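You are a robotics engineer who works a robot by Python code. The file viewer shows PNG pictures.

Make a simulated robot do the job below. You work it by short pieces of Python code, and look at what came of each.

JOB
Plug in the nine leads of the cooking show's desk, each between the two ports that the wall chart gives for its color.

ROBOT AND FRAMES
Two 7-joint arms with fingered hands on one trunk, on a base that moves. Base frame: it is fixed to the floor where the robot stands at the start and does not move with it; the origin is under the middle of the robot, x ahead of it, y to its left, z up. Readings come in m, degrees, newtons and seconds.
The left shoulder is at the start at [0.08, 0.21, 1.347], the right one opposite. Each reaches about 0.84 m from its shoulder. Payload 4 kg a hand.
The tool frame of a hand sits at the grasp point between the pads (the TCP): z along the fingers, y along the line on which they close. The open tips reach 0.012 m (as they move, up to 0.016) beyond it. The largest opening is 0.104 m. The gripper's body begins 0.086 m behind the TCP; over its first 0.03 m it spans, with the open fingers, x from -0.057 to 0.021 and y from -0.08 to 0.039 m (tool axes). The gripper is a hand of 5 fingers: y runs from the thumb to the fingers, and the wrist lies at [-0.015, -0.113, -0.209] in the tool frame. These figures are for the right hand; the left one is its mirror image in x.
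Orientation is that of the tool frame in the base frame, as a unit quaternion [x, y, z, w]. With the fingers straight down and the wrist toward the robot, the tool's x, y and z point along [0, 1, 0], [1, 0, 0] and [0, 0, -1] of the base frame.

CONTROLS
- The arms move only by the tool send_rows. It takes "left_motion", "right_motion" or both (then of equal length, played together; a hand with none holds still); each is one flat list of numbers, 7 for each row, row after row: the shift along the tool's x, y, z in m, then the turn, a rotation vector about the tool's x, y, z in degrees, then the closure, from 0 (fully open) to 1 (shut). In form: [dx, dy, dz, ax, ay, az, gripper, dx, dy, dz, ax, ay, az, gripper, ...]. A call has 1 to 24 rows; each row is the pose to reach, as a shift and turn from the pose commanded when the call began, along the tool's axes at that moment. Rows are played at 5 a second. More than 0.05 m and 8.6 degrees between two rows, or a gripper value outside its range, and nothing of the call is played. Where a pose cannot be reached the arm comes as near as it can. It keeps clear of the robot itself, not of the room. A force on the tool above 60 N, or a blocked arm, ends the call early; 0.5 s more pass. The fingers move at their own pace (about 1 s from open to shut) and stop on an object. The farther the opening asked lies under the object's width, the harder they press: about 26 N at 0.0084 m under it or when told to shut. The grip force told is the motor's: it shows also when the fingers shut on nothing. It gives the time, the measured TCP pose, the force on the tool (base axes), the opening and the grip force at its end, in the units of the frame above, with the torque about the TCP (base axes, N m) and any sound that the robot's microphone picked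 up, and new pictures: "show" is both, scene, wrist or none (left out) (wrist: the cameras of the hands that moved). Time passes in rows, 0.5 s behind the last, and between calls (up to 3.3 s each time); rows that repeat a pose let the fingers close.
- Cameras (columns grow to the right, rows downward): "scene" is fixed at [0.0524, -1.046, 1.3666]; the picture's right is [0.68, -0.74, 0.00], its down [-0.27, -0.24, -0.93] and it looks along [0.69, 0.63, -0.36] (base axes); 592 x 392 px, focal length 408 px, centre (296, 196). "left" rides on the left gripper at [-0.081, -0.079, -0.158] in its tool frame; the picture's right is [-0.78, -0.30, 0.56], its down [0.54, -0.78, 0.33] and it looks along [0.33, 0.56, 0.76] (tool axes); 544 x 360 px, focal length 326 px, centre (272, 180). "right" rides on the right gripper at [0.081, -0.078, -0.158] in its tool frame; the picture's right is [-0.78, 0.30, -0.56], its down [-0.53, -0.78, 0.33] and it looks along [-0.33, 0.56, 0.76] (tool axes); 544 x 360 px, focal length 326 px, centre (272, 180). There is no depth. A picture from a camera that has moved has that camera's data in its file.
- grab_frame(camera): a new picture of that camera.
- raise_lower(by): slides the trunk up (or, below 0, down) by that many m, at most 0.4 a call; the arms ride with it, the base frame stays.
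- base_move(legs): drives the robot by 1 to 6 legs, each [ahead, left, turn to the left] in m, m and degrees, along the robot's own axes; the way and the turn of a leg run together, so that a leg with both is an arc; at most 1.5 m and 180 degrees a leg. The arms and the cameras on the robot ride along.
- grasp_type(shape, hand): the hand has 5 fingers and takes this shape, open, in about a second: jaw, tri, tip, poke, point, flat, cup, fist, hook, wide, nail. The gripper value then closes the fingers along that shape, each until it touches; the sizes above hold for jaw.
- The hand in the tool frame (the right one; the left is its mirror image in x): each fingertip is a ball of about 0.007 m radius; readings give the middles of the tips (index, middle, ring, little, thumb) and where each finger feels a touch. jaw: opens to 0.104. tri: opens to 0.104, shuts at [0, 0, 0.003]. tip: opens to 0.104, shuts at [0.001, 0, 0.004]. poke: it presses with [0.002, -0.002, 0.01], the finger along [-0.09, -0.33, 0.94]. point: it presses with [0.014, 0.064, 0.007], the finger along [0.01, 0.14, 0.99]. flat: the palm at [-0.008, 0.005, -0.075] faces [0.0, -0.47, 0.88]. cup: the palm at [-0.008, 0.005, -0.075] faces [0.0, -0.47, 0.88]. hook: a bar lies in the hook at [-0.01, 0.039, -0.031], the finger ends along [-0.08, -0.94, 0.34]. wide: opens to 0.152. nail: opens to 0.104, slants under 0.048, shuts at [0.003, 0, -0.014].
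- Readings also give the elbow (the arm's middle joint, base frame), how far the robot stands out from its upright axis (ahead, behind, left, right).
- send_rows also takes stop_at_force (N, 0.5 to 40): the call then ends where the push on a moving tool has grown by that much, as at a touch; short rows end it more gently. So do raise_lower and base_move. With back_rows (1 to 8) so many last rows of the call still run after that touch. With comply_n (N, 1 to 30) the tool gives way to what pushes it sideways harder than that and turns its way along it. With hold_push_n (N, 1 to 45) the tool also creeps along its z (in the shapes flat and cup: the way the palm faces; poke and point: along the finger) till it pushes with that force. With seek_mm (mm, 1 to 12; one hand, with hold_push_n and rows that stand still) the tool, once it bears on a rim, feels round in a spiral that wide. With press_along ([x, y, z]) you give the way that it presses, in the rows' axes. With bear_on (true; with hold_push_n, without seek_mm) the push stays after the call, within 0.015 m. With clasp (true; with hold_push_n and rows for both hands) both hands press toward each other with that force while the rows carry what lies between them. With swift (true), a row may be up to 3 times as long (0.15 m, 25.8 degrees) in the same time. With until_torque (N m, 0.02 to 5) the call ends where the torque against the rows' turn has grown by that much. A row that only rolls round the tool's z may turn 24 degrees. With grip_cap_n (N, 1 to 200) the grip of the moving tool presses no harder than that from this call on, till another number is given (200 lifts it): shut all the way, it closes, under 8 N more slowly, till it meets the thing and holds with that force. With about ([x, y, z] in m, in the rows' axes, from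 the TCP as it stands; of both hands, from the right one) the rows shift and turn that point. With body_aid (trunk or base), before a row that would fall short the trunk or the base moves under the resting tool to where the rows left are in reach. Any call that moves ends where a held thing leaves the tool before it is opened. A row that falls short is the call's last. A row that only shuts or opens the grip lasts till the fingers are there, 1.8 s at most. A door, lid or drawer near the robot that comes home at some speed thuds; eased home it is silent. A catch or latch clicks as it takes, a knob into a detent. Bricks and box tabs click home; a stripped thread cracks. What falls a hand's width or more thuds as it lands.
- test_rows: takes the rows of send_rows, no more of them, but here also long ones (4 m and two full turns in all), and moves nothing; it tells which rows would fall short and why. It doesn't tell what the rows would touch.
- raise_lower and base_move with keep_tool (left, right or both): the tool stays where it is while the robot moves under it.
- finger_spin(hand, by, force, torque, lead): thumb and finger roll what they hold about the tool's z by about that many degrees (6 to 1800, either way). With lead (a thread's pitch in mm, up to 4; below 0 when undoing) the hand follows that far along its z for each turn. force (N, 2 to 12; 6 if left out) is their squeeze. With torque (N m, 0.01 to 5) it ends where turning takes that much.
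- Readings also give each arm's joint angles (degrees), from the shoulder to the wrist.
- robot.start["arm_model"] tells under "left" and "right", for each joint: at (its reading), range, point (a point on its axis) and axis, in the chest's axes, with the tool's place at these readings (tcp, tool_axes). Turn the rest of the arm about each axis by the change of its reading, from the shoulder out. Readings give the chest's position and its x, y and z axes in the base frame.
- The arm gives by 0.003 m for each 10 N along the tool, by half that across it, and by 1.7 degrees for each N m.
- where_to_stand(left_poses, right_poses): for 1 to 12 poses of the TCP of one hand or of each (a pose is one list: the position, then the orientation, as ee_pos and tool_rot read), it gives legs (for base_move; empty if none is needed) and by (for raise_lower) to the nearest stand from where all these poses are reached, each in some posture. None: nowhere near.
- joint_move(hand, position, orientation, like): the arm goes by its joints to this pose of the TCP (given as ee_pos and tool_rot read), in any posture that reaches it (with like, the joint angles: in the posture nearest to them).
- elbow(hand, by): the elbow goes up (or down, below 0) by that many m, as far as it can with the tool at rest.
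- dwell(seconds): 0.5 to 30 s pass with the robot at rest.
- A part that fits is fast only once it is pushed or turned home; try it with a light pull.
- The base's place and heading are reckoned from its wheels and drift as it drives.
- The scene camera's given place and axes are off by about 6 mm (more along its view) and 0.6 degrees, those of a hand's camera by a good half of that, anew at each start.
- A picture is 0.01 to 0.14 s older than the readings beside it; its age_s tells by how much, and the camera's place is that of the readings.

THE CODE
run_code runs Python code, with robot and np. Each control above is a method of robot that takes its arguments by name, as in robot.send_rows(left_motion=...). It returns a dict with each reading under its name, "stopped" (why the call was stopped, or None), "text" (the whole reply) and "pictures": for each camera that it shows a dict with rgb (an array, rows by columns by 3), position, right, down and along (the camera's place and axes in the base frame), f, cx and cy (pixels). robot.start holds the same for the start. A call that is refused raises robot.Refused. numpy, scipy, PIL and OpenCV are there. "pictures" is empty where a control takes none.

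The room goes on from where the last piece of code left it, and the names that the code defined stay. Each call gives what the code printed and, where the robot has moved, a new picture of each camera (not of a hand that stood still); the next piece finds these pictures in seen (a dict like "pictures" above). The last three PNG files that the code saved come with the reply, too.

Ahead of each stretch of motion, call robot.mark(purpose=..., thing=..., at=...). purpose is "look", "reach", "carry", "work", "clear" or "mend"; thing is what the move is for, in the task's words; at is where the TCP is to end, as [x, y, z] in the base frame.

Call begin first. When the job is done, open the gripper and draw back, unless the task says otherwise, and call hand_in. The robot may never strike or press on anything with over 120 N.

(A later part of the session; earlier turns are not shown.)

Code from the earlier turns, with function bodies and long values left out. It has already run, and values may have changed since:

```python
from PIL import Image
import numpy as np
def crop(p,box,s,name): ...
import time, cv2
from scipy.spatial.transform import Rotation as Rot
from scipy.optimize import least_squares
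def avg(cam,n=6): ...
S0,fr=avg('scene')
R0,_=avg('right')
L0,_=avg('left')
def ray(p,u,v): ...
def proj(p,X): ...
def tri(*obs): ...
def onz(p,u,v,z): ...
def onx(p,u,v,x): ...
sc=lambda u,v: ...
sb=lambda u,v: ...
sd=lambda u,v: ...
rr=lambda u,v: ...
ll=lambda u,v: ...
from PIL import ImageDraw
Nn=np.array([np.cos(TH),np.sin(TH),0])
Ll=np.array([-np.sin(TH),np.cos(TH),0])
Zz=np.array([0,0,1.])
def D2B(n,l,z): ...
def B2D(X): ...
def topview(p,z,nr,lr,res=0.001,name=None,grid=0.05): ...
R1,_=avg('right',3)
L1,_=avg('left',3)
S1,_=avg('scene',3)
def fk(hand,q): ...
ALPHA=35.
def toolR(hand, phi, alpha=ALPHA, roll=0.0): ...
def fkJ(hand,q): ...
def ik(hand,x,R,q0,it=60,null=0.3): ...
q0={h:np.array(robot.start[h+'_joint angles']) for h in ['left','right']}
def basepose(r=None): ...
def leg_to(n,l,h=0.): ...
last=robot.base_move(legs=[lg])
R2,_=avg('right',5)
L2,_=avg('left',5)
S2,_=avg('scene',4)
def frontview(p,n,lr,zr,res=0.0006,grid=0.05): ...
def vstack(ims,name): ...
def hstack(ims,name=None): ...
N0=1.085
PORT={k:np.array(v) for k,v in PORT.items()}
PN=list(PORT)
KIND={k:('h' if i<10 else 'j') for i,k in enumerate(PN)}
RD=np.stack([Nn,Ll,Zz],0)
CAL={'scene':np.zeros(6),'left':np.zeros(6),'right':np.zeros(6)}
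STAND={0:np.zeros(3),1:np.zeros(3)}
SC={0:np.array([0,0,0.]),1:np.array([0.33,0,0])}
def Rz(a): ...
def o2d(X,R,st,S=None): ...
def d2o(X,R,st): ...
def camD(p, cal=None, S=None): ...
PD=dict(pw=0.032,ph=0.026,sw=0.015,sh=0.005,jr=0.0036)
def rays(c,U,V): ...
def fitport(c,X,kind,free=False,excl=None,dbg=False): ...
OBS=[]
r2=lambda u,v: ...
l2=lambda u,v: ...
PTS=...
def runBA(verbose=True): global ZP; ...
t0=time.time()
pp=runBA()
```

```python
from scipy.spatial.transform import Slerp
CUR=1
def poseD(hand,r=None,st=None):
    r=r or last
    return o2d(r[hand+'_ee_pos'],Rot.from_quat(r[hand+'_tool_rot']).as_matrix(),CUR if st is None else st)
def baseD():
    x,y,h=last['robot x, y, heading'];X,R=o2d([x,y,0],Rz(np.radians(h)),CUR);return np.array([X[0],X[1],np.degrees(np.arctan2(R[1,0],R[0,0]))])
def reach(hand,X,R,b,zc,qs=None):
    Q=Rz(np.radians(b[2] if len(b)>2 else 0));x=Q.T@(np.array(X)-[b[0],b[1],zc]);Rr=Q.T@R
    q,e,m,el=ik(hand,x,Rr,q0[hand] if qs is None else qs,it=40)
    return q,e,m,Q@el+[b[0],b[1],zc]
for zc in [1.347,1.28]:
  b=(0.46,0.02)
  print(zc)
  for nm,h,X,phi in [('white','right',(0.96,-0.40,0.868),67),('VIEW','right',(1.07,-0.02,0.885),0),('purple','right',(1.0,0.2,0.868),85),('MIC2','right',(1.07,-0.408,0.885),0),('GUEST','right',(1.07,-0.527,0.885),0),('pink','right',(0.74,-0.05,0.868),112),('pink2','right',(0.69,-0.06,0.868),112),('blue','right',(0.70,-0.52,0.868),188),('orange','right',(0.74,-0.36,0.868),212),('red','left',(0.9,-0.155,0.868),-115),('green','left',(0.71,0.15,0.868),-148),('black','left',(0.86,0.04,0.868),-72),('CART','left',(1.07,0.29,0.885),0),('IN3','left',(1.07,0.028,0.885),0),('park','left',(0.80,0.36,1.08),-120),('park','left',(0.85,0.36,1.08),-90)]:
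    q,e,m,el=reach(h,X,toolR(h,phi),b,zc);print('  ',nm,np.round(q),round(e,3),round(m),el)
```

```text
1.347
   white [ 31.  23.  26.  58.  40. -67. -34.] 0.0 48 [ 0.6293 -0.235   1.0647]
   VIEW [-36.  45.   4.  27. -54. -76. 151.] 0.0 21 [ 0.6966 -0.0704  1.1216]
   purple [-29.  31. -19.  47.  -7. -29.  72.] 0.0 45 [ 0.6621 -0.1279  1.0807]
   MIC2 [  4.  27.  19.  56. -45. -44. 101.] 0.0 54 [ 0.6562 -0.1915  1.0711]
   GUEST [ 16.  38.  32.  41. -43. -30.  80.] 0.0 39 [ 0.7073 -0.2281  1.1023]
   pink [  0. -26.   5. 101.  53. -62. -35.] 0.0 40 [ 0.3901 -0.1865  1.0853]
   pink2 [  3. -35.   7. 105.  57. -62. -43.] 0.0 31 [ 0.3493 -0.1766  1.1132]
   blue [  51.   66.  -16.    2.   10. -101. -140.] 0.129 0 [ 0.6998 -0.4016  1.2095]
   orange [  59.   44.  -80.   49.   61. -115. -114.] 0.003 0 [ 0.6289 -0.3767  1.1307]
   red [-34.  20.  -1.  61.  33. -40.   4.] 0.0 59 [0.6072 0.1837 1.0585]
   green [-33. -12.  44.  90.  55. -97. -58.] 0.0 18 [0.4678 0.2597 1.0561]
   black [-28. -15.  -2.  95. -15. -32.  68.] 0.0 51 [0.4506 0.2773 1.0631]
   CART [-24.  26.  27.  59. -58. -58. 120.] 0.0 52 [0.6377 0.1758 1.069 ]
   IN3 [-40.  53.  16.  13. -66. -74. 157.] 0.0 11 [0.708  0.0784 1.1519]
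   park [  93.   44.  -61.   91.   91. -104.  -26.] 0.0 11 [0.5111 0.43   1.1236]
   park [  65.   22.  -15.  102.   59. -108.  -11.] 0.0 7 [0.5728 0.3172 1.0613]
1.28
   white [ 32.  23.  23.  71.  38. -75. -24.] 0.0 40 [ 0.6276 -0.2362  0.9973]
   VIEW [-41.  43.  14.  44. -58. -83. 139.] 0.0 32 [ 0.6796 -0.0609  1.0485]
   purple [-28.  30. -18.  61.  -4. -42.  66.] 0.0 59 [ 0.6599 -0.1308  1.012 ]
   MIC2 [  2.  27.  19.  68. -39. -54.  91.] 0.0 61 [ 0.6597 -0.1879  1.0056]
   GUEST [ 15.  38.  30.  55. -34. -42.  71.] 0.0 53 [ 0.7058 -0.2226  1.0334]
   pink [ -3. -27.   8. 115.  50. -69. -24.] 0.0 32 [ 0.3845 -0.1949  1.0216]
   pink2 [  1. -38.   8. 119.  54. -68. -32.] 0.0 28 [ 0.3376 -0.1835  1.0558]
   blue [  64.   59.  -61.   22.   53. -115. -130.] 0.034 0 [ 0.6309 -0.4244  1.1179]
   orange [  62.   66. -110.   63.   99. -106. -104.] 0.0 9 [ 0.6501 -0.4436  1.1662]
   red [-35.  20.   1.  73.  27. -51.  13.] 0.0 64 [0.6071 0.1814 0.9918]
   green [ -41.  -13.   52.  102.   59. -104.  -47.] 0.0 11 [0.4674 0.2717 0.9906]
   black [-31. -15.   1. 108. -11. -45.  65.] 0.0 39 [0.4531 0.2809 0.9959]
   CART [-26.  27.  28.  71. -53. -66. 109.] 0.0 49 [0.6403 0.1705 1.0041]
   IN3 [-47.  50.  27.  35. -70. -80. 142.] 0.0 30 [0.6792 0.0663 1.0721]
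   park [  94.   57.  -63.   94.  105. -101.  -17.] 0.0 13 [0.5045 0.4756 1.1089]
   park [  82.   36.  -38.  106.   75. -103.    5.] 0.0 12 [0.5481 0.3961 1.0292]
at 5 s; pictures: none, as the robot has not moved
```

```python
def par2R(hand,v): return toolR(hand,v[3],v[4],v[5])
def R2par(hand,X,R):
    M=R@toolR(hand,0,0,0).T
    a=Rot.from_matrix(M).as_euler('ZXY',degrees=True); phi=a[0]
    if hand=='right' and phi<-90:phi+=360
    if hand=='left' and phi>90:phi-=360
    return np.array([*X,phi,-a[2],a[1]])
G={'left':0.,'right':0.}
def g_of(w): return float(np.clip(1-w/0.104,0,1))
def cur(hand): return np.append(R2par(hand,*poseD(hand)),G[hand])
def W(X,phi,g,alpha=ALPHA,roll=0.): return np.array([X[0],X[1],X[2],phi,alpha,roll,g],float)
def dense(P,blend=0.45):
    P=[np.array(p,float) for p in P];out=[P[0]]
    for i in range(1,len(P)-1):
        a=P[i]+(P[i-1]-P[i])*blend;b=P[i]+(P[i+1]-P[i])*blend
        for t in np.linspace(0,1,15): out.append((1-t)**2*a+2*t*(1-t)*P[i]+t*t*b)
    out.append(P[-1]);return np.array(out)
def timed(P,v=0.036,w=7.0,n=None,blend=0.45):
    D=dense(P,blend);d=np.diff(D,axis=0)
    c=np.maximum(np.maximum(np.linalg.norm(d[:,:3],axis=1)/v,np.linalg.norm(d[:,3:6],axis=1)/w),abs(d[:,6])/0.3)+1e-9
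    s=np.concatenate([[0],np.cumsum(c)])
    if n is None: n=max(int(np.ceil(s[-1]+2.0)),2)
    k=np.arange(n)+0.5; sp=np.minimum(1,np.minimum(k,n-k)/2.0); u=np.cumsum(sp)/sp.sum()*s[-1]
    return np.stack([np.interp(u,s,D[:,j]) for j in range(7)],1)
def torows(hand,T):
    X,R=poseD(hand);rows=[]
    for v in T: rows+=[*(R.T@(v[:3]-X)),*np.degrees(Rot.from_matrix(R.T@par2R(hand,v)).as_rotvec()),float(np.clip(v[6],0,1))]
    return [float(a) for a in rows]
def brief(r,hands):
    for h in hands:
        print(h,np.round(R2par(h,*poseD(h,r)),4),'F',np.round(RD@r[h+'_wrist_force'],1),'open',r[h+'_opening'],'grip',r[h+'_grip_force'],'q',np.round(r[h+'_joint angles']))
    print('  t',r['t'],'stopped',r['stopped'],{k:v for k,v in r.items() if k not in robot.start and k!='pictures'})
def plan(ways,v=0.036,w=7.0,blend=0.45):
    n=max(len(timed([cur(h)]+P,v,w,blend=blend)) for h,P in ways.items())
    return {h:timed([cur(h)]+P,v,w,n,blend) for h,P in ways.items()},n
def check(ways,**k):
    T,n=plan(ways,**k); idx=np.unique(np.linspace(0,n-1,min(n,24)).round().astype(int))
    t=robot.test_rows(**{h+'_motion':torows(h,T[h][idx]) for h in T}); print(n,'rows:',t['text']); return t
def go(ways,v=0.036,w=7.0,hold=0,blend=0.45,quiet=False,**kw):
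    global last
    T,n=plan(ways,v,w,blend)
    if hold: T={h:np.concatenate([t,np.repeat(t[-1:],hold,0)]) for h,t in T.items()};n+=hold
    parts=np.array_split(np.arange(n),int(np.ceil(n/24)))
    for ix in parts:
        last=robot.send_rows(**{h+'_motion':torows(h,T[h][ix]) for h in T},**kw)
        for h in T:G[h]=float(T[h][ix[-1],6])
        if last['stopped']:break
    if not quiet: brief(last,T)
    return last
def drive(n,l,h=0.,**kw):
    global last,CUR
    b=baseD();th=np.radians(h-b[2]);d=(Rz(np.radians(b[2])).T@[n-b[0],l-b[1],0])[:2]
    if abs(th)>1e-4: d=np.linalg.solve(np.array([[np.sin(th),-(1-np.cos(th))],[1-np.cos(th),np.sin(th)]])/th,d)
    last=robot.base_move(legs=[[float(d[0]),float(d[1]),float(np.degrees(th))]],**kw)
    x,y,_=last['robot x, y, heading'];c=RD@[x,y,0];s=STAND[CUR]
    cn=o2d([x,y,0],None,CUR)[0];CUR+=1;SC[CUR]=c;STAND[CUR]=np.array([cn[0]-c[0],cn[1]-c[1],s[2]])
    print('base',baseD(),last['stopped'])
def mark(purpose,thing,X): robot.mark(purpose=purpose,thing=thing,at=[float(a) for a in d2o(X[:3],None,CUR)[0]])
def snap(cam,n=4):
    p,_=avg(cam,n);p['cam']=cam;p['st']=CUR
    if cam!='scene': p['tool']=(np.array(last[cam+'_ee_pos']),Rot.from_quat(last[cam+'_tool_rot']).as_matrix());p['tips']=np.array(last[cam+'_fingertips']);p['opening']=last[cam+'_opening']
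    return p
c=camD(S2)
print('white',onz(c,180+931/5,170+474/5,0.867),onz(c,180+1049/5,170+478/5,0.867))
print(baseD(),cur('left'),cur('right'))
mark('reach',"the white lead's plug",[0.96,-0.40,0.94])
drive(0.46,0.02)
last=robot.raise_lower(by=-0.065); brief(last,['left','right'])
ways={'right':[W([0.80,-0.36,1.03],80,0.3,18),W([0.953,-0.402,0.945],67,g_of(0.040))],'left':[W([0.88,0.32,1.04],-90,0.3)]}
check(ways)
```

```text
white [ 0.9127 -0.3692  0.867 ] [ 0.9575 -0.3995  0.867 ]
[ 0.3275 -0.0092  1.5765] [  0.8078   0.052    1.1005 -88.3501  -0.0694  -0.0912   0.    ] [ 0.6607 -0.2768  1.1038 91.6499  0.0694  0.0912  0.    ]
base [ 0.4588  0.0187 -0.4235] None
left [  0.9424   0.067    1.0344 -90.0693  -0.068   -0.0923] F [ 0.2 -0.9 -0.1] open 0.1043 grip 0.0 q [ -27.   30.   -0.  107.  -16. -103.   18.]
right [ 0.7852 -0.2567  1.0392 89.7704 -0.      0.    ] F [-0.6 -0.5  0.3] open 0.1038 grip 0.0 q [  16.    8.   16.  142.   19. -116.  -19.]
  t 8.2 stopped None {}
10 rows: every row is in reach
left fingertips at the last pose, as now bent (base frame): [[1.001, 0.045, 1.039], [0.952, 0.097, 1.074], [0.954, 0.115, 1.072], [0.957, 0.128, 1.071], [0.888, 0.08, 1.039]]
right fingertips at the last pose, as now bent (base frame): [[0.847, -0.684, 0.944], [0.777, -0.672, 0.979], [0.763, -0.683, 0.976], [0.754, -0.693, 0.975], [0.757, -0.608, 0.944]]
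at 8 s; pictures: scene, right, left
```

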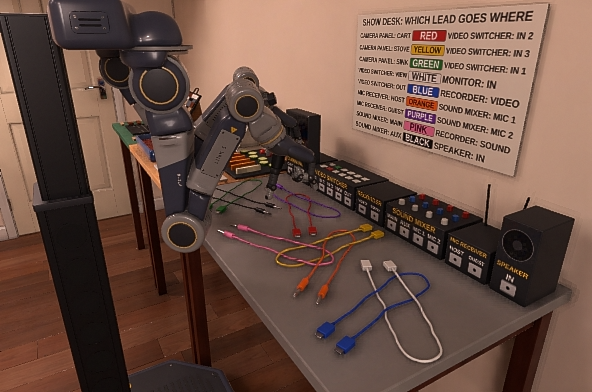

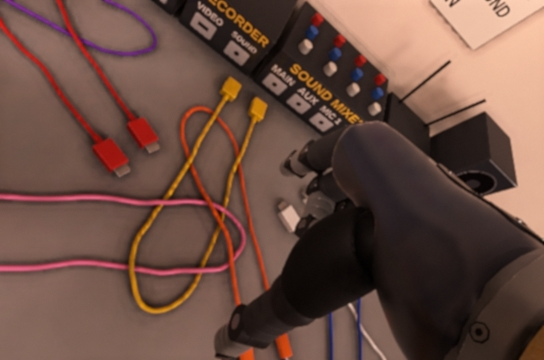

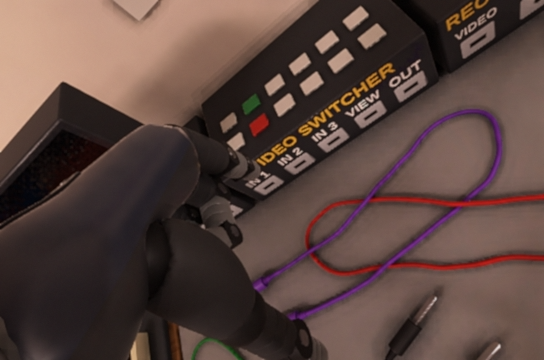

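```python
PD.update(pw=0.0322,ph=0.0255,sw=0.0152,sh=0.0046,jr=0.0035)
def addports(p,names,thr=0.1,add=True):
    c=camD(p);out={}
    for k in names:
        f=fitport(c,PORT[k],KIND[k])
        if f is None: print(k,'not seen');continue
        ok=f['rms']<thr and f['k'][1]>30
        print(p['cam'],k,np.round(f['x'],2),round(f['rms'],3),'' if ok else 'REJECT')
        if ok:
            out[k]=f
            if add: OBS.append((p,k,f['uv']))
    return out
R3=snap('right');L3=snap('left')
addports(R3,['VIDEO','SOUND','MAIN','AUX','MIC1']);addports(L3,['IN2','IN3','VIEW','OUT','VIDEO'])
mark('reach',"the white lead's plug",[0.953,-0.402,0.945])
go(ways)
```

```text
right VIDEO [2.68 0.69 0.88] 0.06 
right SOUND [2.48 0.91 0.87] 0.074 
right MAIN [2.62 1.1  0.91] 0.068 
right AUX [2.69 1.21 0.91] 0.064 
right MIC1 [2.84 1.27 0.89] 0.069 
left IN2 [ 3.71 -1.13  0.72] 0.086 
left IN3 [ 3.4  -1.21  0.67] 0.085 
left VIEW [ 3.27 -1.4   0.66] 0.087 
left OUT [ 3.08 -1.56  0.66] 0.087 
left VIDEO [ 2.5  -1.77  0.64] 0.076 
right [ 0.9519 -0.4005  0.9477 66.9165 34.8229  0.1502] F [-0.3  0.4  0.6] open 0.0395 grip 0.0 q [ 48.  24.   0.  83.  42. -82.  -9.]
left [  0.8806   0.3226   1.0424 -90.2113  35.1642   0.3093] F [ 0.8 -0.4 -0.2] open 0.073 grip 0.1 q [  27.   25.   22.  106.   46. -115.  -10.]
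  t 11.4 stopped None {"left joints allow a turn about the tool's z of": [160.0, -190.0], "right joints allow a turn about the tool's z of": [90.0, -100.0]}
at 11 s; pictures: scene, right, left
```

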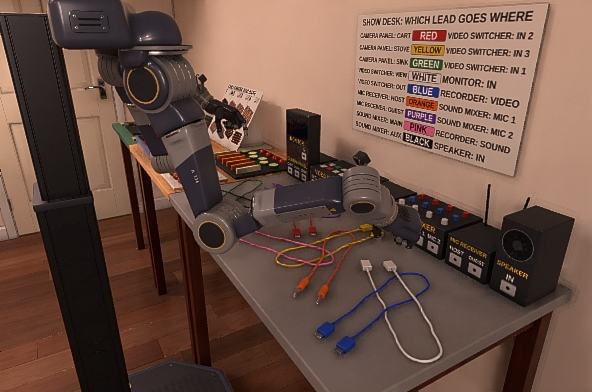

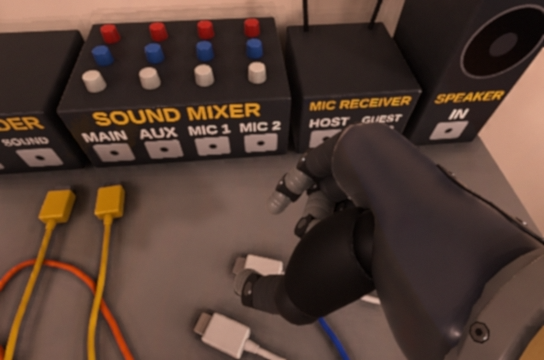

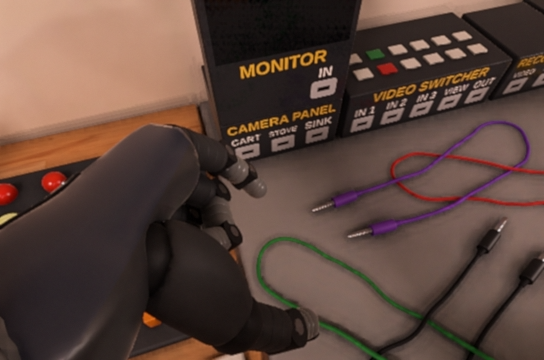

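```python
R4=snap('right',6);L4=snap('left',6)
addports(R4,['SOUND','MAIN','AUX','MIC1','MIC2','SPK']);addports(L4,['MON','STOVE','SINK','IN1','IN2','IN3','VIEW','OUT','VIDEO'])
pp=runBA()
crop(R4,(180,235,310,360),9,'a.png');crop(R4,(30,130,170,250),8,'b.png');crop(L4,(210,50,410,260),6,'c.png')
```

```text
right SOUND [1.36 1.   0.95] 0.094 
right MAIN [1.52 1.21 0.95] 0.102 REJECT
right AUX [1.6  1.17 0.86] 0.082 
right MIC1 [1.91 1.17 0.89] 0.073 
right MIC2 [1.8  1.32 0.89] 0.075 
right SPK [2.22 1.54 0.9 ] 0.08 
left MON [2.26 0.47 0.66] 0.079 
left STOVE [3.47 0.95 0.66] 0.09 
left SINK [3.18 0.95 0.67] 0.088 
left IN1 [2.16 0.82 0.71] 0.083 
left IN2 [2.11 0.82 0.74] 0.077 
left IN3 [1.96 0.78 0.7 ] 0.073 
left VIEW [1.91 0.69 0.7 ] 0.077 
left OUT [1.99 0.66 0.68] 0.079 
left VIDEO [1.46 0.81 0.69] 0.088 
scene [ 0.5 -0.7  7. ] [-0.43  0.19  0.06] sd [3.7 2.9 4.2] [0.11 0.2  0.15]
left [ 0.8 -0.3  1.3] [-0.03 -0.05  0.26] sd [2.  2.2 2.5] [0.18 0.12 0.17]
right [ -0.5   1.5 -12.6] [ 0.16 -0.   -0.03] sd [1.3 2.  2.5] [0.16 0.11 0.14]
stand 0 [-10.2 -21.5] 1.06 sd [3.2 3. ]
stand 1 [ -4.8 -15.7] 0.84 sd [2.8 2.4]
stand 2 [ -4.5 -16.5] 0.82 sd [2.6 1.9]
z port,jack,hdmi [0.885  0.8671 0.8676] [0.0014 0.0018 0.0017]
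{'CART': [1.085, 0.2934, 0.885], 'STOVE': [1.0851, 0.2423, 0.885], 'SINK': [1.0851, 0.1923, 0.885], 'MON': [1.0849, 0.1926, 0.9648], 'IN1': [1.085, 0.1235, 0.8851], 'IN2': [1.0849, 0.0758, 0.8851], 'IN3': [1.0849, 0.028, 0.885], 'VIEW': [1.085, -0.02, 0.885], 'OUT': [1.0851, -0.0679, 0.8849], 'VIDEO': [1.085, -0.1388, 0.885], 'SOUND': [1.0851, -0.1949, 0.8851], 'MAIN': [1.0851, -0.2651, 0.8851], 'AUX': [1.085, -0.3131, 0.8851], 'MIC1': [1.085, -0.3611, 0.885], 'MIC2': [1.085, -0.4092, 0.885], 'HOST': [1.085, -0.4762, 0.885], 'GUEST': [1.0849, -0.5284, 0.885], 'SPK': [1.085, -0.6074, 0.885]}
rms [('s', 0.21), ('r', 0.26), ('r', 0.16), ('l', 0.12), ('r', 0.02), ('l', 0.02), ('r', 0.02), ('l', 0.03), ('l', 0.16)]
at 11 s; pictures: a.png, b.png, c.png
```

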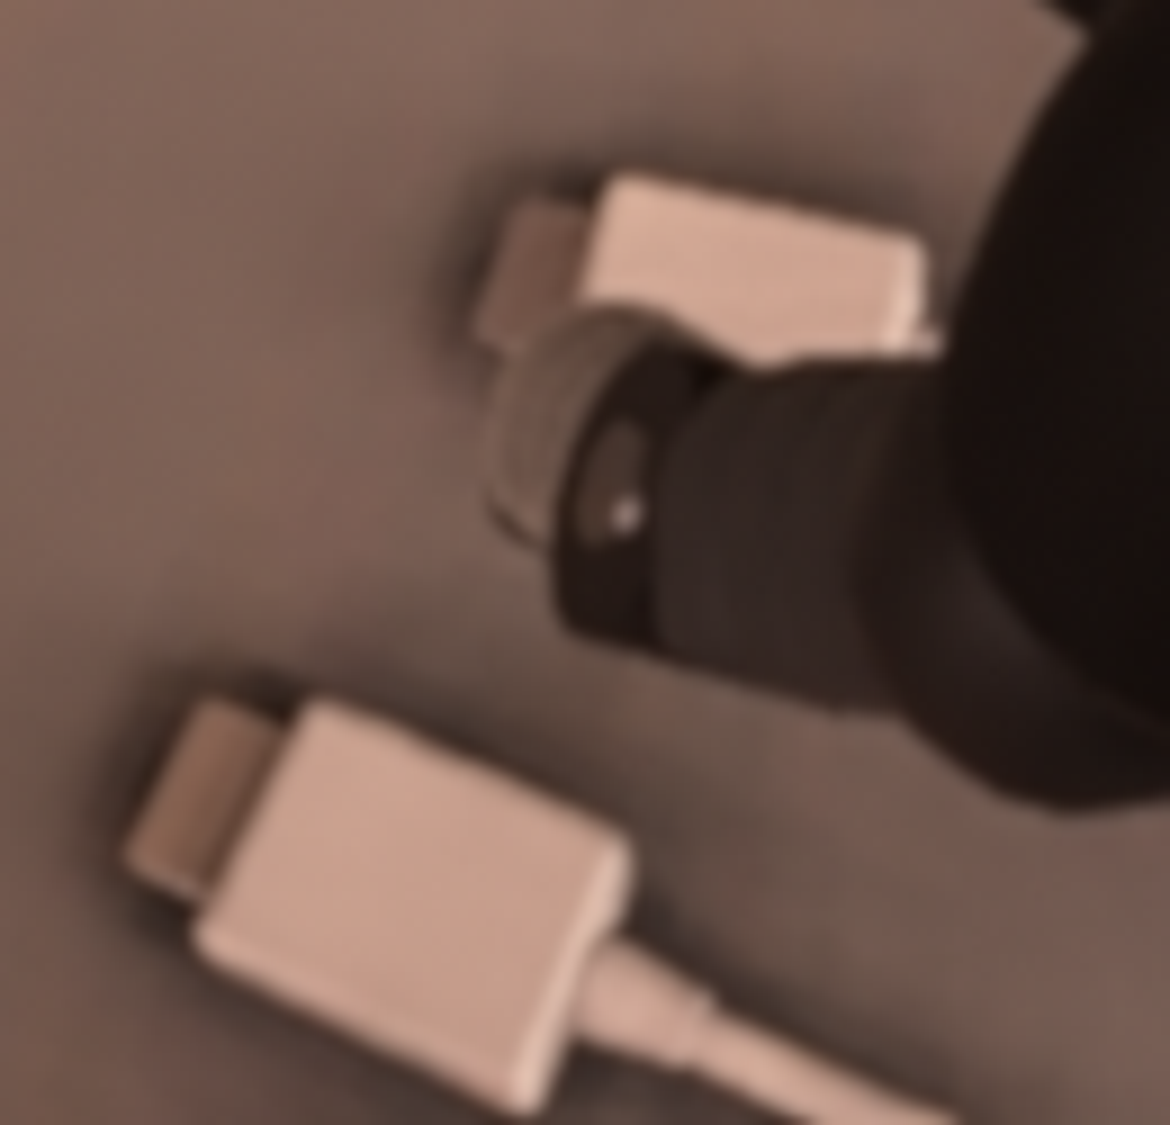

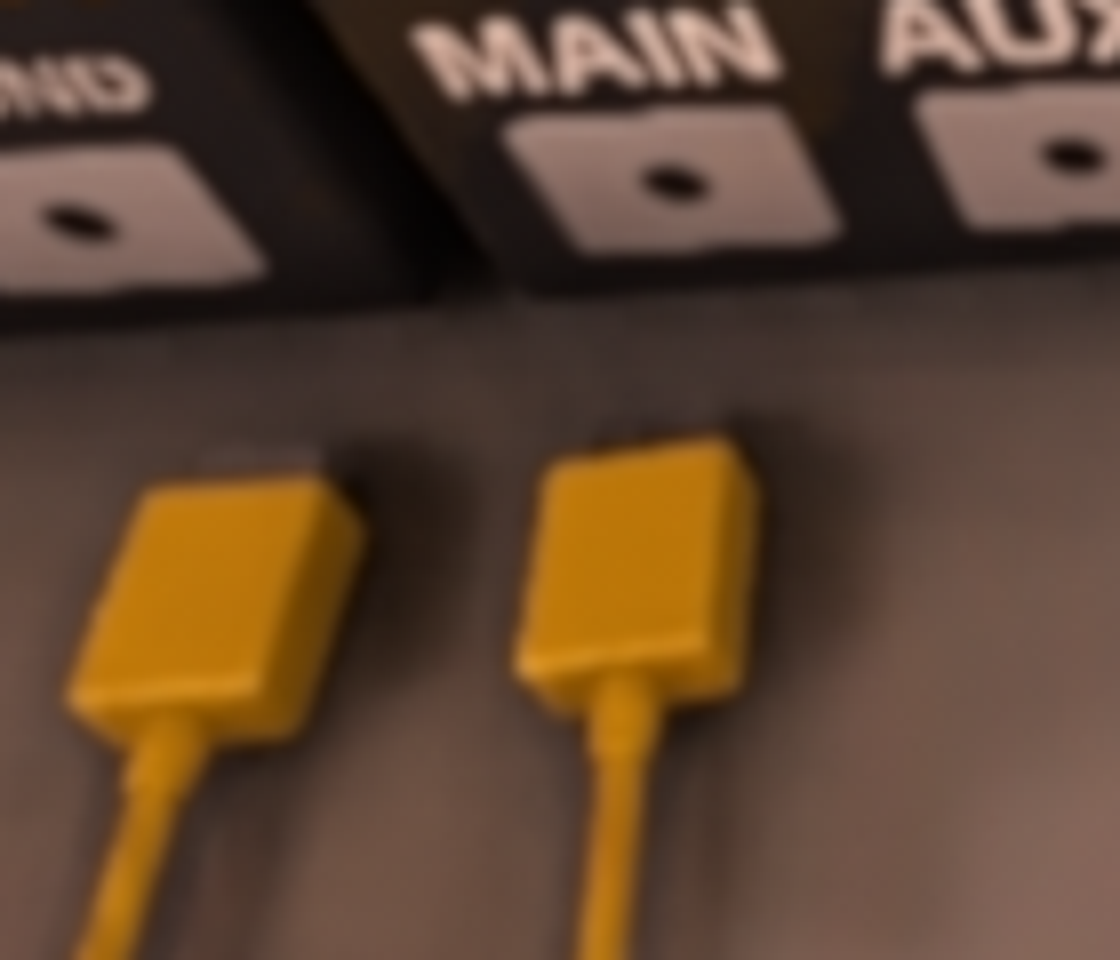

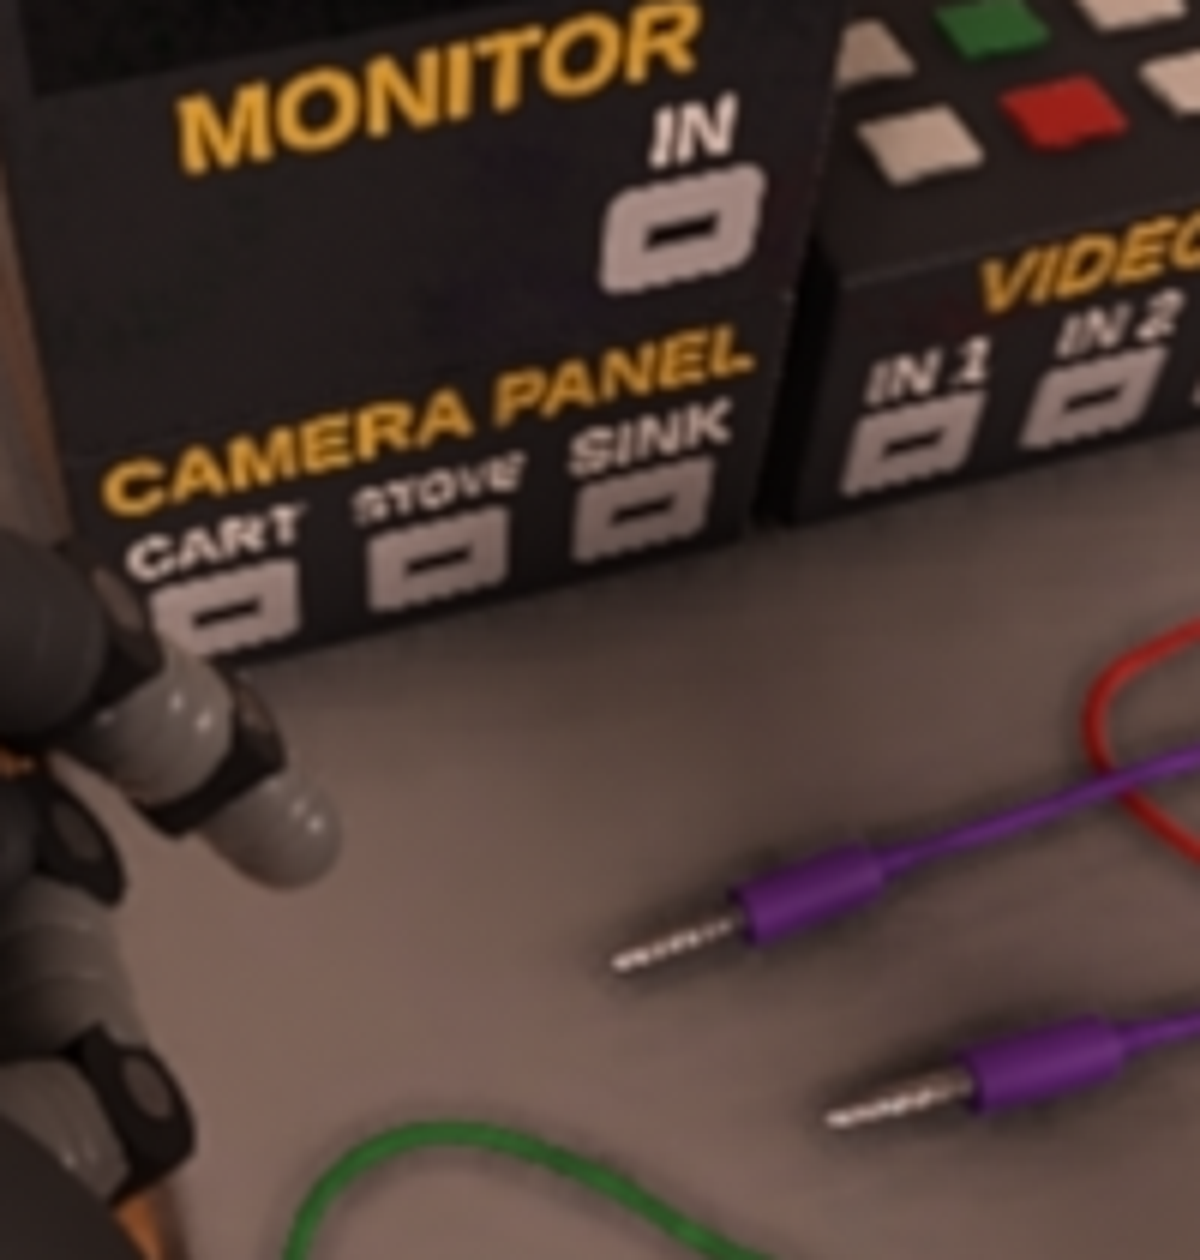

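```python
from scipy.spatial import ConvexHull
from scipy.ndimage import map_coordinates, gaussian_filter
DIM={'h':np.array([0.030,0.021,0.011]),'j':np.array([0.028,0.013,0.013])}
TIPD={'h':np.array([0.009,0.014,0.0045]),'j':np.array([0.030,0.0063,0.0063])}
def solid(kind,part='body',dim=None):
    d=dim if dim is not None else (DIM[kind] if part=='body' else TIPD[kind]); xs=(-d[0],0) if part=='body' else (0,d[0])
    if kind=='h':
        r=0.001 if part=='body' else 0.0005
        dirs=np.array([[a,b,c] for a in(-1,0,1) for b in(-1,0,1) for c in(-1,0,1) if (a,b,c)!=(0,0,0)],float);dirs/=np.linalg.norm(dirs,axis=1)[:,None]
        return np.array([np.array([x,y*(d[1]/2-r),z*(d[2]/2-r)])+r*e for x,sx in((xs[0]+r,-1),(xs[1]-r,1)) for y in(-1,1) for z in(-1,1) for e in dirs if e[0]*sx>=0 and e[1]*y>=0 and e[2]*z>=0])
    a=np.linspace(0,2*np.pi,24,endpoint=False)
    return np.array([[x,d[1]/2*np.cos(t),d[1]/2*np.sin(t)] for x in xs for t in a])
def plugR(v): return Rot.from_euler('ZYX',[v[3],-v[4],v[5]],degrees=True).as_matrix()   # v: n,l,z,yaw,pitch(up+),roll
def place(v,P): return P@plugR(v).T+v[:3]
COLW={'red':[1,-1.33,0],'orange':[1,0,-1.5],'yellow':[0.5,0.5,-1.3],'green':[-0.75,1,0],'blue':[-0.7,0,1],'purple':[0,-1,1.1],'pink':[0.6,-1.3,0.55],'white':[.33,.33,.33],'black':[-.33,-.33,-.33]}
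def feat(rgb,col): return gaussian_filter(rgb.astype(float)@np.array(COLW[col],float),0.5)
def hullsamples(c,v,P,step=1.0):
    uv=proj(c,place(v,P));h=ConvexHull(uv).vertices;out=[]
    for a,b in zip(h,np.roll(h,-1)):
        e=uv[b]-uv[a];Ln=np.linalg.norm(e)
        if Ln<0.6: continue
        m=max(int(round(Ln/step)),1);nrm=np.array([e[1],-e[0]])/Ln
        for t in (np.arange(m)+.5)/m: out.append((a,b,t,*nrm,*(uv[a]+t*e)))
    return np.array(out)
def edges(F,S,R,mask=None,minfrac=0.25):
    s=np.arange(-R,R+.01,0.25);U=S[:,5:6]+S[:,3:4]*s;V=S[:,6:7]+S[:,4:5]*s
    at=lambda o:map_coordinates(F,[V+S[:,4:5]*o-.5,U+S[:,3:4]*o-.5],order=3,mode='nearest',prefilter=False)
    g=at(-.5)-at(.5);i=g.argmax(1);k=np.arange(len(S));ok=(i>0)&(i<len(s)-1);i=np.clip(i,1,len(s)-2)
    a,b,c_=g[k,i-1],g[k,i],g[k,i+1];off=s[i]+0.25*np.clip(0.5*(a-c_)/(a-2*b+c_-1e-9),-1,1)
    pt=S[:,5:7]+S[:,3:5]*off[:,None]
    ok&=(pt[:,0]>2)&(pt[:,1]>2)&(pt[:,0]<F.shape[1]-2)&(pt[:,1]<F.shape[0]-2)
    if mask is not None: ok&=~mask[np.clip(pt[:,1].astype(int),0,F.shape[0]-1),np.clip(pt[:,0].astype(int),0,F.shape[1]-1)]
    if ok.sum(): ok&=b>minfrac*np.percentile(b[ok],80)
    return pt,ok
def handmask(p,grow=1.5):
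    m=np.zeros(p['rgb'].shape[:2],np.uint8)
    if 'tool' not in p: return m>0
    c=camD(p);X,R=o2d(*p['tool'],p['st']);sx=1 if p['cam']=='right' else -1
    ti,th=p['tips'][0],p['tips'][4]
    ch=[[(th,.0075),(th+[0,-.006,-.016],.009),(np.array([0,-.040+.45*(th[1]+.018),-.058]),.0125),(np.array([0,-.04,-.09]),.022)],[(ti,.0075),(ti+[sx*.002,.008,-.012],.008),(np.array([sx*.007,.035+.6*(ti[1]-.018),-.035]),.010)]]
    for q in ch:
        for (a,ra),(b,rb) in zip(q[:-1],q[1:]):
            for t in np.linspace(0,1,10):
                Y=X+R@(a+(b-a)*t);uv=proj(c,Y);rr_=(ra+(rb-ra)*t)*c['f']/((Y-c['position'])@c['along'])+grow
                cv2.circle(m,(int((uv[0]-.5)*16),int((uv[1]-.5)*16)),int(rr_*16),1,-1,shift=4)
    return m>0
def fitplug(views,kind,col,v0,sig,dims=False,Rs=(5,3,2,1.5),masks=None):
    v=np.array(v0,float);v0=v.copy();sig=np.array(sig,float);dim=DIM[kind].copy()
    cs=[camD(p) for p in views];Fs=[feat(p['rgb'],col) for p in views];Ms=masks or [handmask(p) for p in views]
    for R in Rs:
        P=solid(kind,dim=dim);E=[]
        for c,F,M in zip(cs,Fs,Ms):
            S=hullsamples(c,v,P);pt,ok=edges(F,S,R,M);E.append((c,S[ok],pt[ok]))
        def res(x):
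            vv=v0+x[:6]*sig;d=DIM[kind]+x[6:]*0.003 if dims else dim;Q=place(vv,solid(kind,dim=d) if dims else P);r=[x*0.6]
            for c,S,pt in E:
                Y=Q[S[:,0].astype(int)]*(1-S[:,2:3])+Q[S[:,1].astype(int)]*S[:,2:3]
                r.append(((proj(c,Y)-pt)*S[:,3:5]).sum(1))
            return np.concatenate(r)
        s=least_squares(res,np.concatenate([(v-v0)/sig,(dim-DIM[kind])/0.003 if dims else []]),loss='cauchy',f_scale=max(R/4,0.4))
        v=v0+s.x[:6]*sig
        if dims: dim=DIM[kind]+s.x[6:]*0.003
    r=s.fun[len(s.x):]
    return dict(v=v,dim=dim,med=float(np.median(abs(r))) if len(r) else None,n=len(r),pts=[e[2] for e in E])
def overlay(p,plugs=(),center=None,half=50,s=8,pts=None,tips=True,ports=(),mask=False,gamma=0.7):
    c=camD(p);uv=proj(c,center if center is not None else plugs[0][1][:3]);hx,hy=(half,half) if np.isscalar(half) else half
    x0,y0=int(uv[0]-hx),int(uv[1]-hy)
    rgb=(255*(p['rgb']/255.)**gamma).astype(np.uint8)
    im=Image.fromarray(rgb).crop((x0,y0,x0+2*hx,y0+2*hy)).resize((2*hx*s,2*hy*s),Image.BICUBIC);d=ImageDraw.Draw(im)
    T=lambda q:[tuple(a) for a in (np.atleast_2d(q)-[x0,y0])*s]
    for kind,v in plugs:
        for part in['body','tip']:
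            q=proj(c,place(v,solid(kind,part)));h=ConvexHull(q).vertices;d.line(T(q[list(h)+[h[0]]]),fill=(0,255,255),width=1)
    for k in ports:
        X=PORT[k] if isinstance(k,str) else k
        d.line(T(proj(c,np.array([X+[0,a*PD['pw']/2,b*PD['ph']/2] for a,b in[(-1,-1),(1,-1),(1,1),(-1,1),(-1,-1)]]))),fill=(0,255,0))
    if pts is not None:
        for a in T(pts): d.ellipse([a[0]-1.5,a[1]-1.5,a[0]+1.5,a[1]+1.5],fill=(255,255,0))
    if tips and 'tool' in p:
        X,R=o2d(*p['tool'],p['st'])
        for t in p['tips'][[0,4]]:
            Y=X+R@t;a=T(proj(c,Y))[0];r_=0.007*c['f']/((Y-c['position'])@c['along'])*s;d.ellipse([a[0]-r_,a[1]-r_,a[0]+r_,a[1]+r_],outline=(255,0,255))
        if mask:
            for cn in cv2.findContours(handmask(p).astype(np.uint8),cv2.RETR_LIST,cv2.CHAIN_APPROX_NONE)[0]: d.line(T(cn[:,0]+.5),fill=(255,128,0))
    return im
def fromc(X,phi,kind): # pose of the body's front from its centre
    return np.array([X[0]+DIM[kind][0]/2*np.cos(np.radians(phi)),X[1]+DIM[kind][0]/2*np.sin(np.radians(phi)),X[2],phi,0,0])
ims=[]
for nm,col,phi,vs in [('yel1','yellow',0,[R2,R3,R4]),('yel2','yellow',0,[R2,R3,R4]),('red2','red',-115,[R2,R3,L2]),('red1','red',-115,[R2,R3]),('greenB','green',-148,[L0])]:
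    f=fitplug(vs,'h',col,fromc(pp[nm],phi,'h'),[.005,.005,.002 if len(vs)>1 else 1e-4,10,.1,.1],dims=True);print(nm,f['v'],f['dim'],f['med'],f['n'])
    ims.append(overlay(vs[-1],[('h',f['v'])],half=25,s=6,pts=f['pts'][-1]))
hstack(ims,'a.png')
f=fitplug([R4],'h','white',fromc([0.9127,-0.3692,0.867],62,'h'),[.005,.005,1e-5,10,.1,.1],dims=True);print(f['v'],f['dim'],f['med'],f['n'])
f2=fitplug([R4],'h','white',fromc([0.9575,-0.3995,0.867],67,'h'),[.005,.005,1e-5,10,.1,.1]);print(f2['v'],f2['med'],f2['n'])
overlay(R4,[('h',f2['v']),('h',f['v'])],half=(70,95),s=6,pts=np.concatenate(f['pts']+f2['pts']),mask=True).save('b.png')
overlay(L4,[],center=poseD('left')[0],half=(80,110),s=5,mask=True).save('c.png')
```

```text
yel1 [ 1.053  -0.2156  0.8677 -0.9676 -0.016   0.0007] [0.0287 0.0205 0.0109] 0.16880854658927683 218
yel2 [ 1.0528 -0.2621  0.8681  4.4731 -0.0064 -0.0039] [0.0284 0.02   0.0115] 0.1933495280855374 205
red2 [   0.8944   -0.1686    0.8678 -116.7443    0.0005    0.0024] [0.0291 0.0223 0.0065] 0.19633369304042572 239
red1 [   0.8551   -0.1571    0.8633 -113.6382    0.0013    0.0012] [0.0288 0.0203 0.0102] 0.10168684765179847 162
greenB [   0.7293    0.1       0.8676 -143.1512   -0.        0.0013] [0.0289 0.0223 0.005 ] 0.12628163357807176 60
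[ 0.9198 -0.3567  0.867  61.6186 -0.0015 -0.0029] [0.0295 0.0206 0.012 ] 0.14207809965060308 134
[ 0.9631 -0.3859  0.867  71.7664 -0.0003 -0.0001] 0.06172432525324759 47
at 11 s; pictures: a.png, b.png, c.png
```

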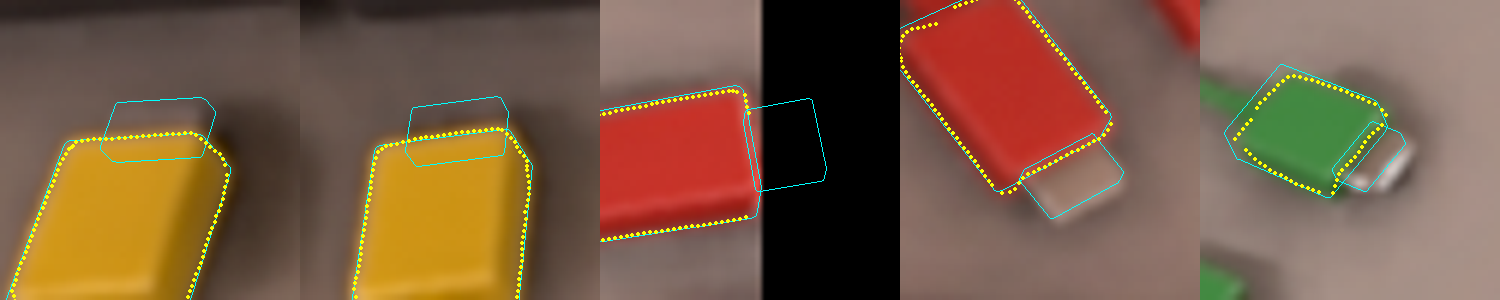

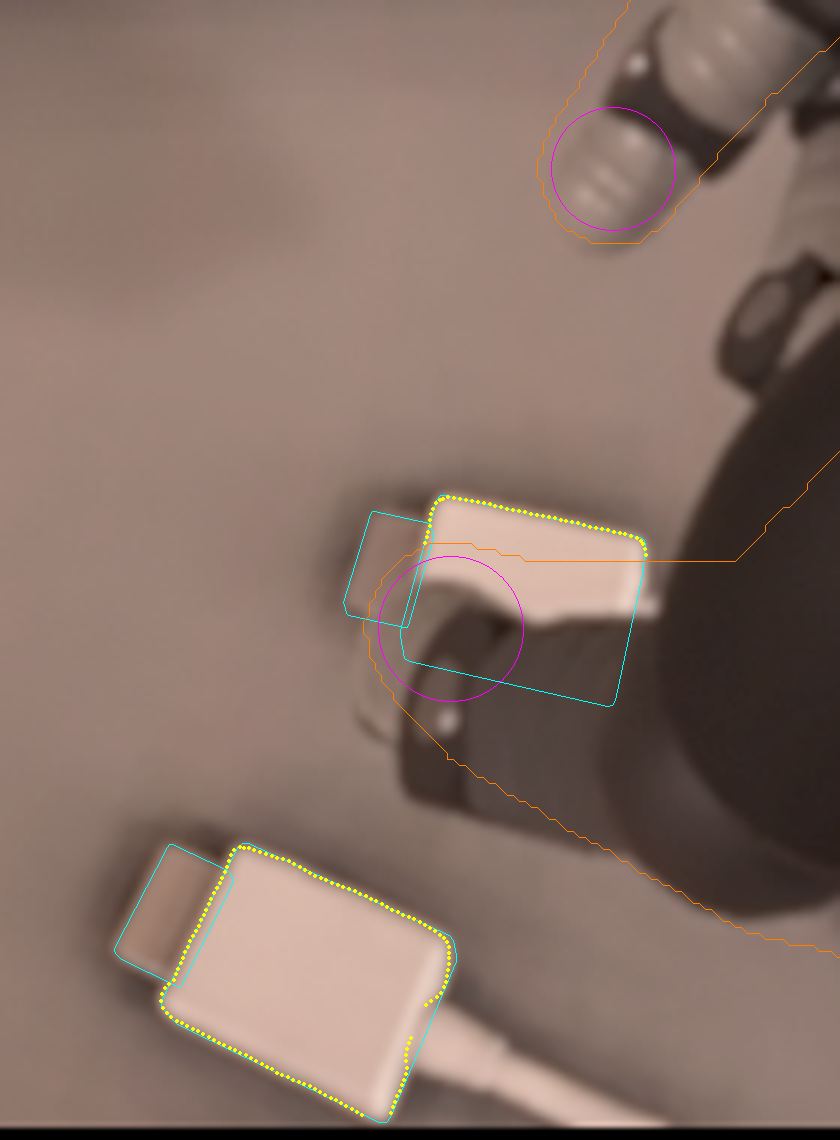

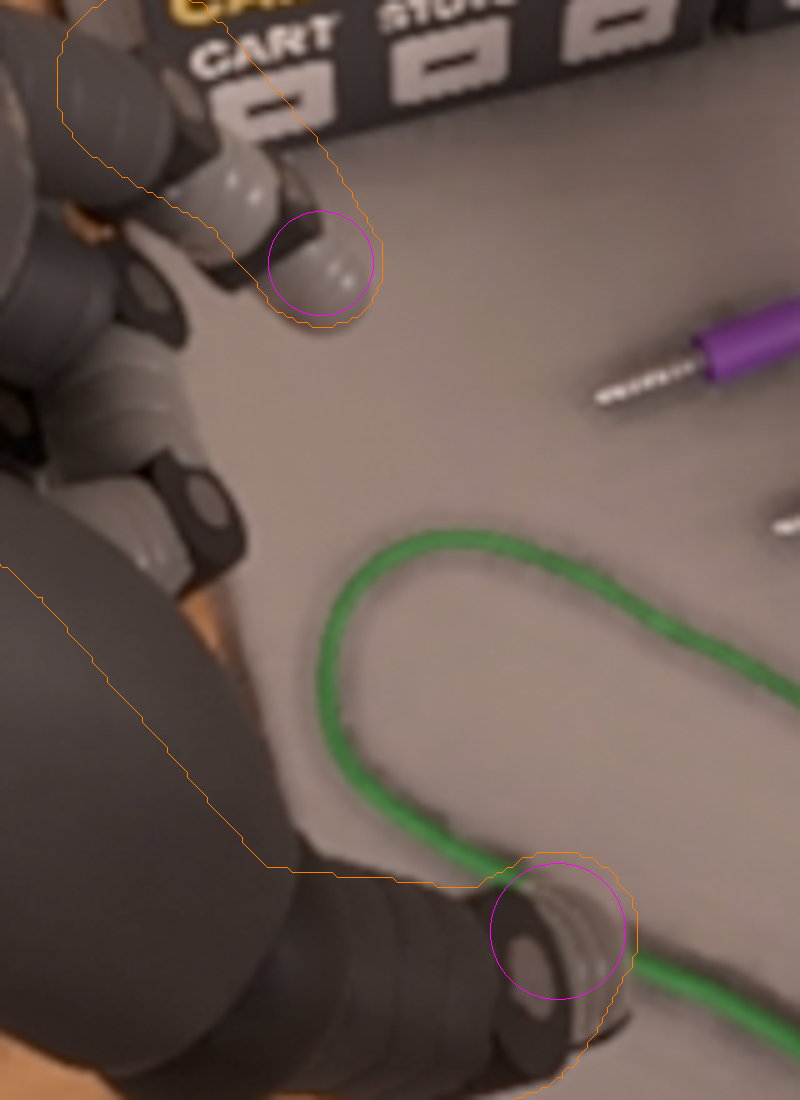

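```python
DIM['h']=np.array([0.0292,0.0206,0.011])
def fdir(phi): return np.array([np.cos(np.radians(phi)),np.sin(np.radians(phi)),0.])
vW=f2['v'];X=vW[:3]-0.018*fdir(vW[3]);X=X+0.001*fdir(vW[3]-90)
mark('reach',"the white lead's plug",[X[0],X[1],0.872])
g=g_of(0.034)
go({'right':[W([X[0],X[1],0.915],vW[3],g),W([X[0],X[1],0.881],vW[3],g)]},v=0.025)
go({'right':[W([X[0],X[1],0.867],vW[3],g)]},v=0.002,stop_at_force=2.5)
print(last['text'])
```

```text
right [ 0.9606 -0.4036  0.8793 72.0873 35.2986  0.04  ] F [-0.6 -0.4  0.9] open 0.0327 grip 0.1 q [ 48.  24.   1.  70.  46. -76. -22.]
  t 12.8 stopped None {"right joints allow a turn about the tool's z of": [150.0, -70.0]}
right [ 0.9572 -0.4029  0.8721 71.9595 35.2643 -0.0261] F [-0.  -0.6  0.7] open 0.0326 grip 0.1 q [ 48.  24.   1.  69.  46. -75. -24.]
  t 14.7 stopped stopped in row 7 (right hand): the force on the tool changed by as much as was asked; the commanded pose now lies on the row's line, as far along as the tool got {"right joints allow a turn about the tool's z of": [150.0, -70.0], 'stopped in row 7 (right hand)': "the force on the tool changed by as much as was asked; the commanded pose now lies on the row's line, as far along as the tool got"}
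t: 14.7
left_ee_pos: [0.9474, 0.0649, 1.0424]
left_tool_rot: [0.769, 0.564, -0.242, 0.181]
left_wrist_force: [-0.1, -0.5, 0.8]
left_moment: [0.04, -0.02, -0.01]
left_opening: 0.073
left_grip_force: 0.2
left_shape: tip
left_fingertips: [[-0.0004, 0.0445, 0.0041], [0.0094, -0.0046, -0.047], [0.025, -0.0074, -0.0556], [0.0373, -0.0072, -0.063], [-0.001, -0.0441, 0.0036]]
left_joint angles: [27.4, 24.8, 21.9, 106.0, 45.5, -115.3, -10.5]
left_elbow: [0.7033, 0.087, 1.0012]
right_ee_pos: [0.8057, -0.6473, 0.8721]
right_tool_rot: [0.846, 0.438, 0.269, -0.139]
right_wrist_force: [-0.2, -0.6, 0.7]
right_moment: [0.01, 0.01, 0.01]
right_opening: 0.0326
right_grip_force: 0.1
right_shape: tip
right_fingertips: [[0.0009, 0.0243, 0.0043], [-0.0087, -0.0036, -0.0476], [-0.0254, -0.0075, -0.0548], [-0.037, -0.0082, -0.0602], [-0.0003, -0.025, 0.003]]
right_joint angles: [47.7, 24.0, 0.9, 68.9, 46.3, -75.4, -23.6]
right_elbow: [0.5097, -0.4185, 0.9974]
right joints allow a turn about the tool's z of: [150.0, -70.0]
trunk travel left (down, up): [-0.658, 0.182]
robot x, y, heading: [0.4545, -0.1008, -17.6]
stands out: [0.543, 0.27, 0.496, 0.566]
chest position: [0.4567, -0.1017, 1.2832]
chest axes: [[0.9546, -0.2978, -0.0021], [0.2978, 0.9546, 0.0003], [0.0019, -0.0009, 1.0]]
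stopped in row 7 (right hand): the force on the tool changed by as much as was asked; the commanded pose now lies on the row's line, as far along as the tool got
at 15 s; pictures: scene, right
```

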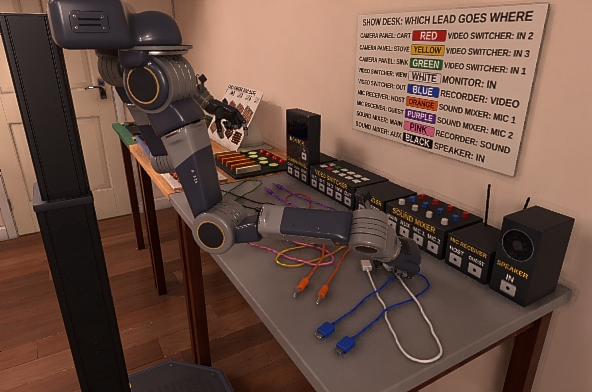

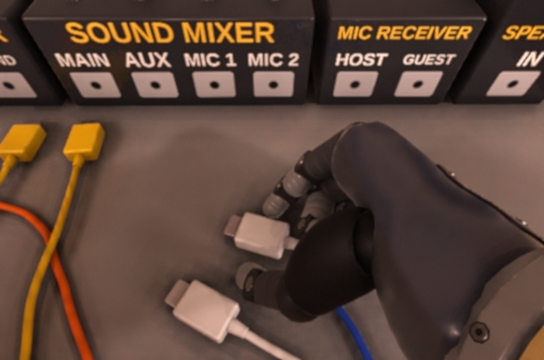

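```python
R5=snap('right',6)
addports(R5,['MAIN','AUX','MIC1','MIC2','HOST','GUEST','SPK'])
for k in ['MAIN','MIC1','HOST']:
    print(fitport(camD(R5),PORT[k],'j',free=True)['x'])
f5=fitplug([R5],'h','white',vW+[0,0,0.0005,0,0,0],[.005,.005,1e-5,10,.1,.1]);print(f5['v'],f5['med'],f5['n'])
f=fitplug([R4,R5],'h','white',[0.9198,-0.3567,0.867,61.6,0,0],[.005,.005,.003,10,.1,.1],dims=True);print(f['v'],f['dim'],f['med'])
overlay(R5,[('h',f5['v'])],half=(70,70),s=8,pts=np.concatenate(f5['pts'])).save('a.png')
X,R=poseD('right');print('plug centre in tool',R.T@(f5['v'][:3]-0.016*fdir(f5['v'][3])-X))
```

```text
right MAIN [-0.73  1.04  1.  ] 0.082 
right AUX [-0.48  1.01  0.95] 0.064 
right MIC1 [-0.15  1.43  0.95] 0.065 
right MIC2 [0.16 1.49 0.9 ] 0.074 
right HOST [0.68 1.48 0.91] 0.073 
right GUEST [1.15 1.46 0.92] 0.06 
right SPK [1.84 1.53 0.98] 0.079 
[-0.7671  1.0367  0.9476 32.5633 24.7012  7.3544  4.6   ]
[-0.1583  1.457   0.9704 32.4409 25.2514  7.0877  4.6   ]
[ 0.6748  1.5531  0.8817 32.6648 24.8861  7.2543  4.6   ]
[ 0.9644 -0.3857  0.8675 71.8763 -0.003   0.0011] 0.2285535669694359 140
[ 0.9191 -0.3585  0.8749 61.886  -0.0002 -0.0029] [0.0284 0.0197 0.012 ] 0.13883896039210752
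plug centre in tool [-0.0006  0.0015  0.0052]
at 15 s; pictures: a.png
```

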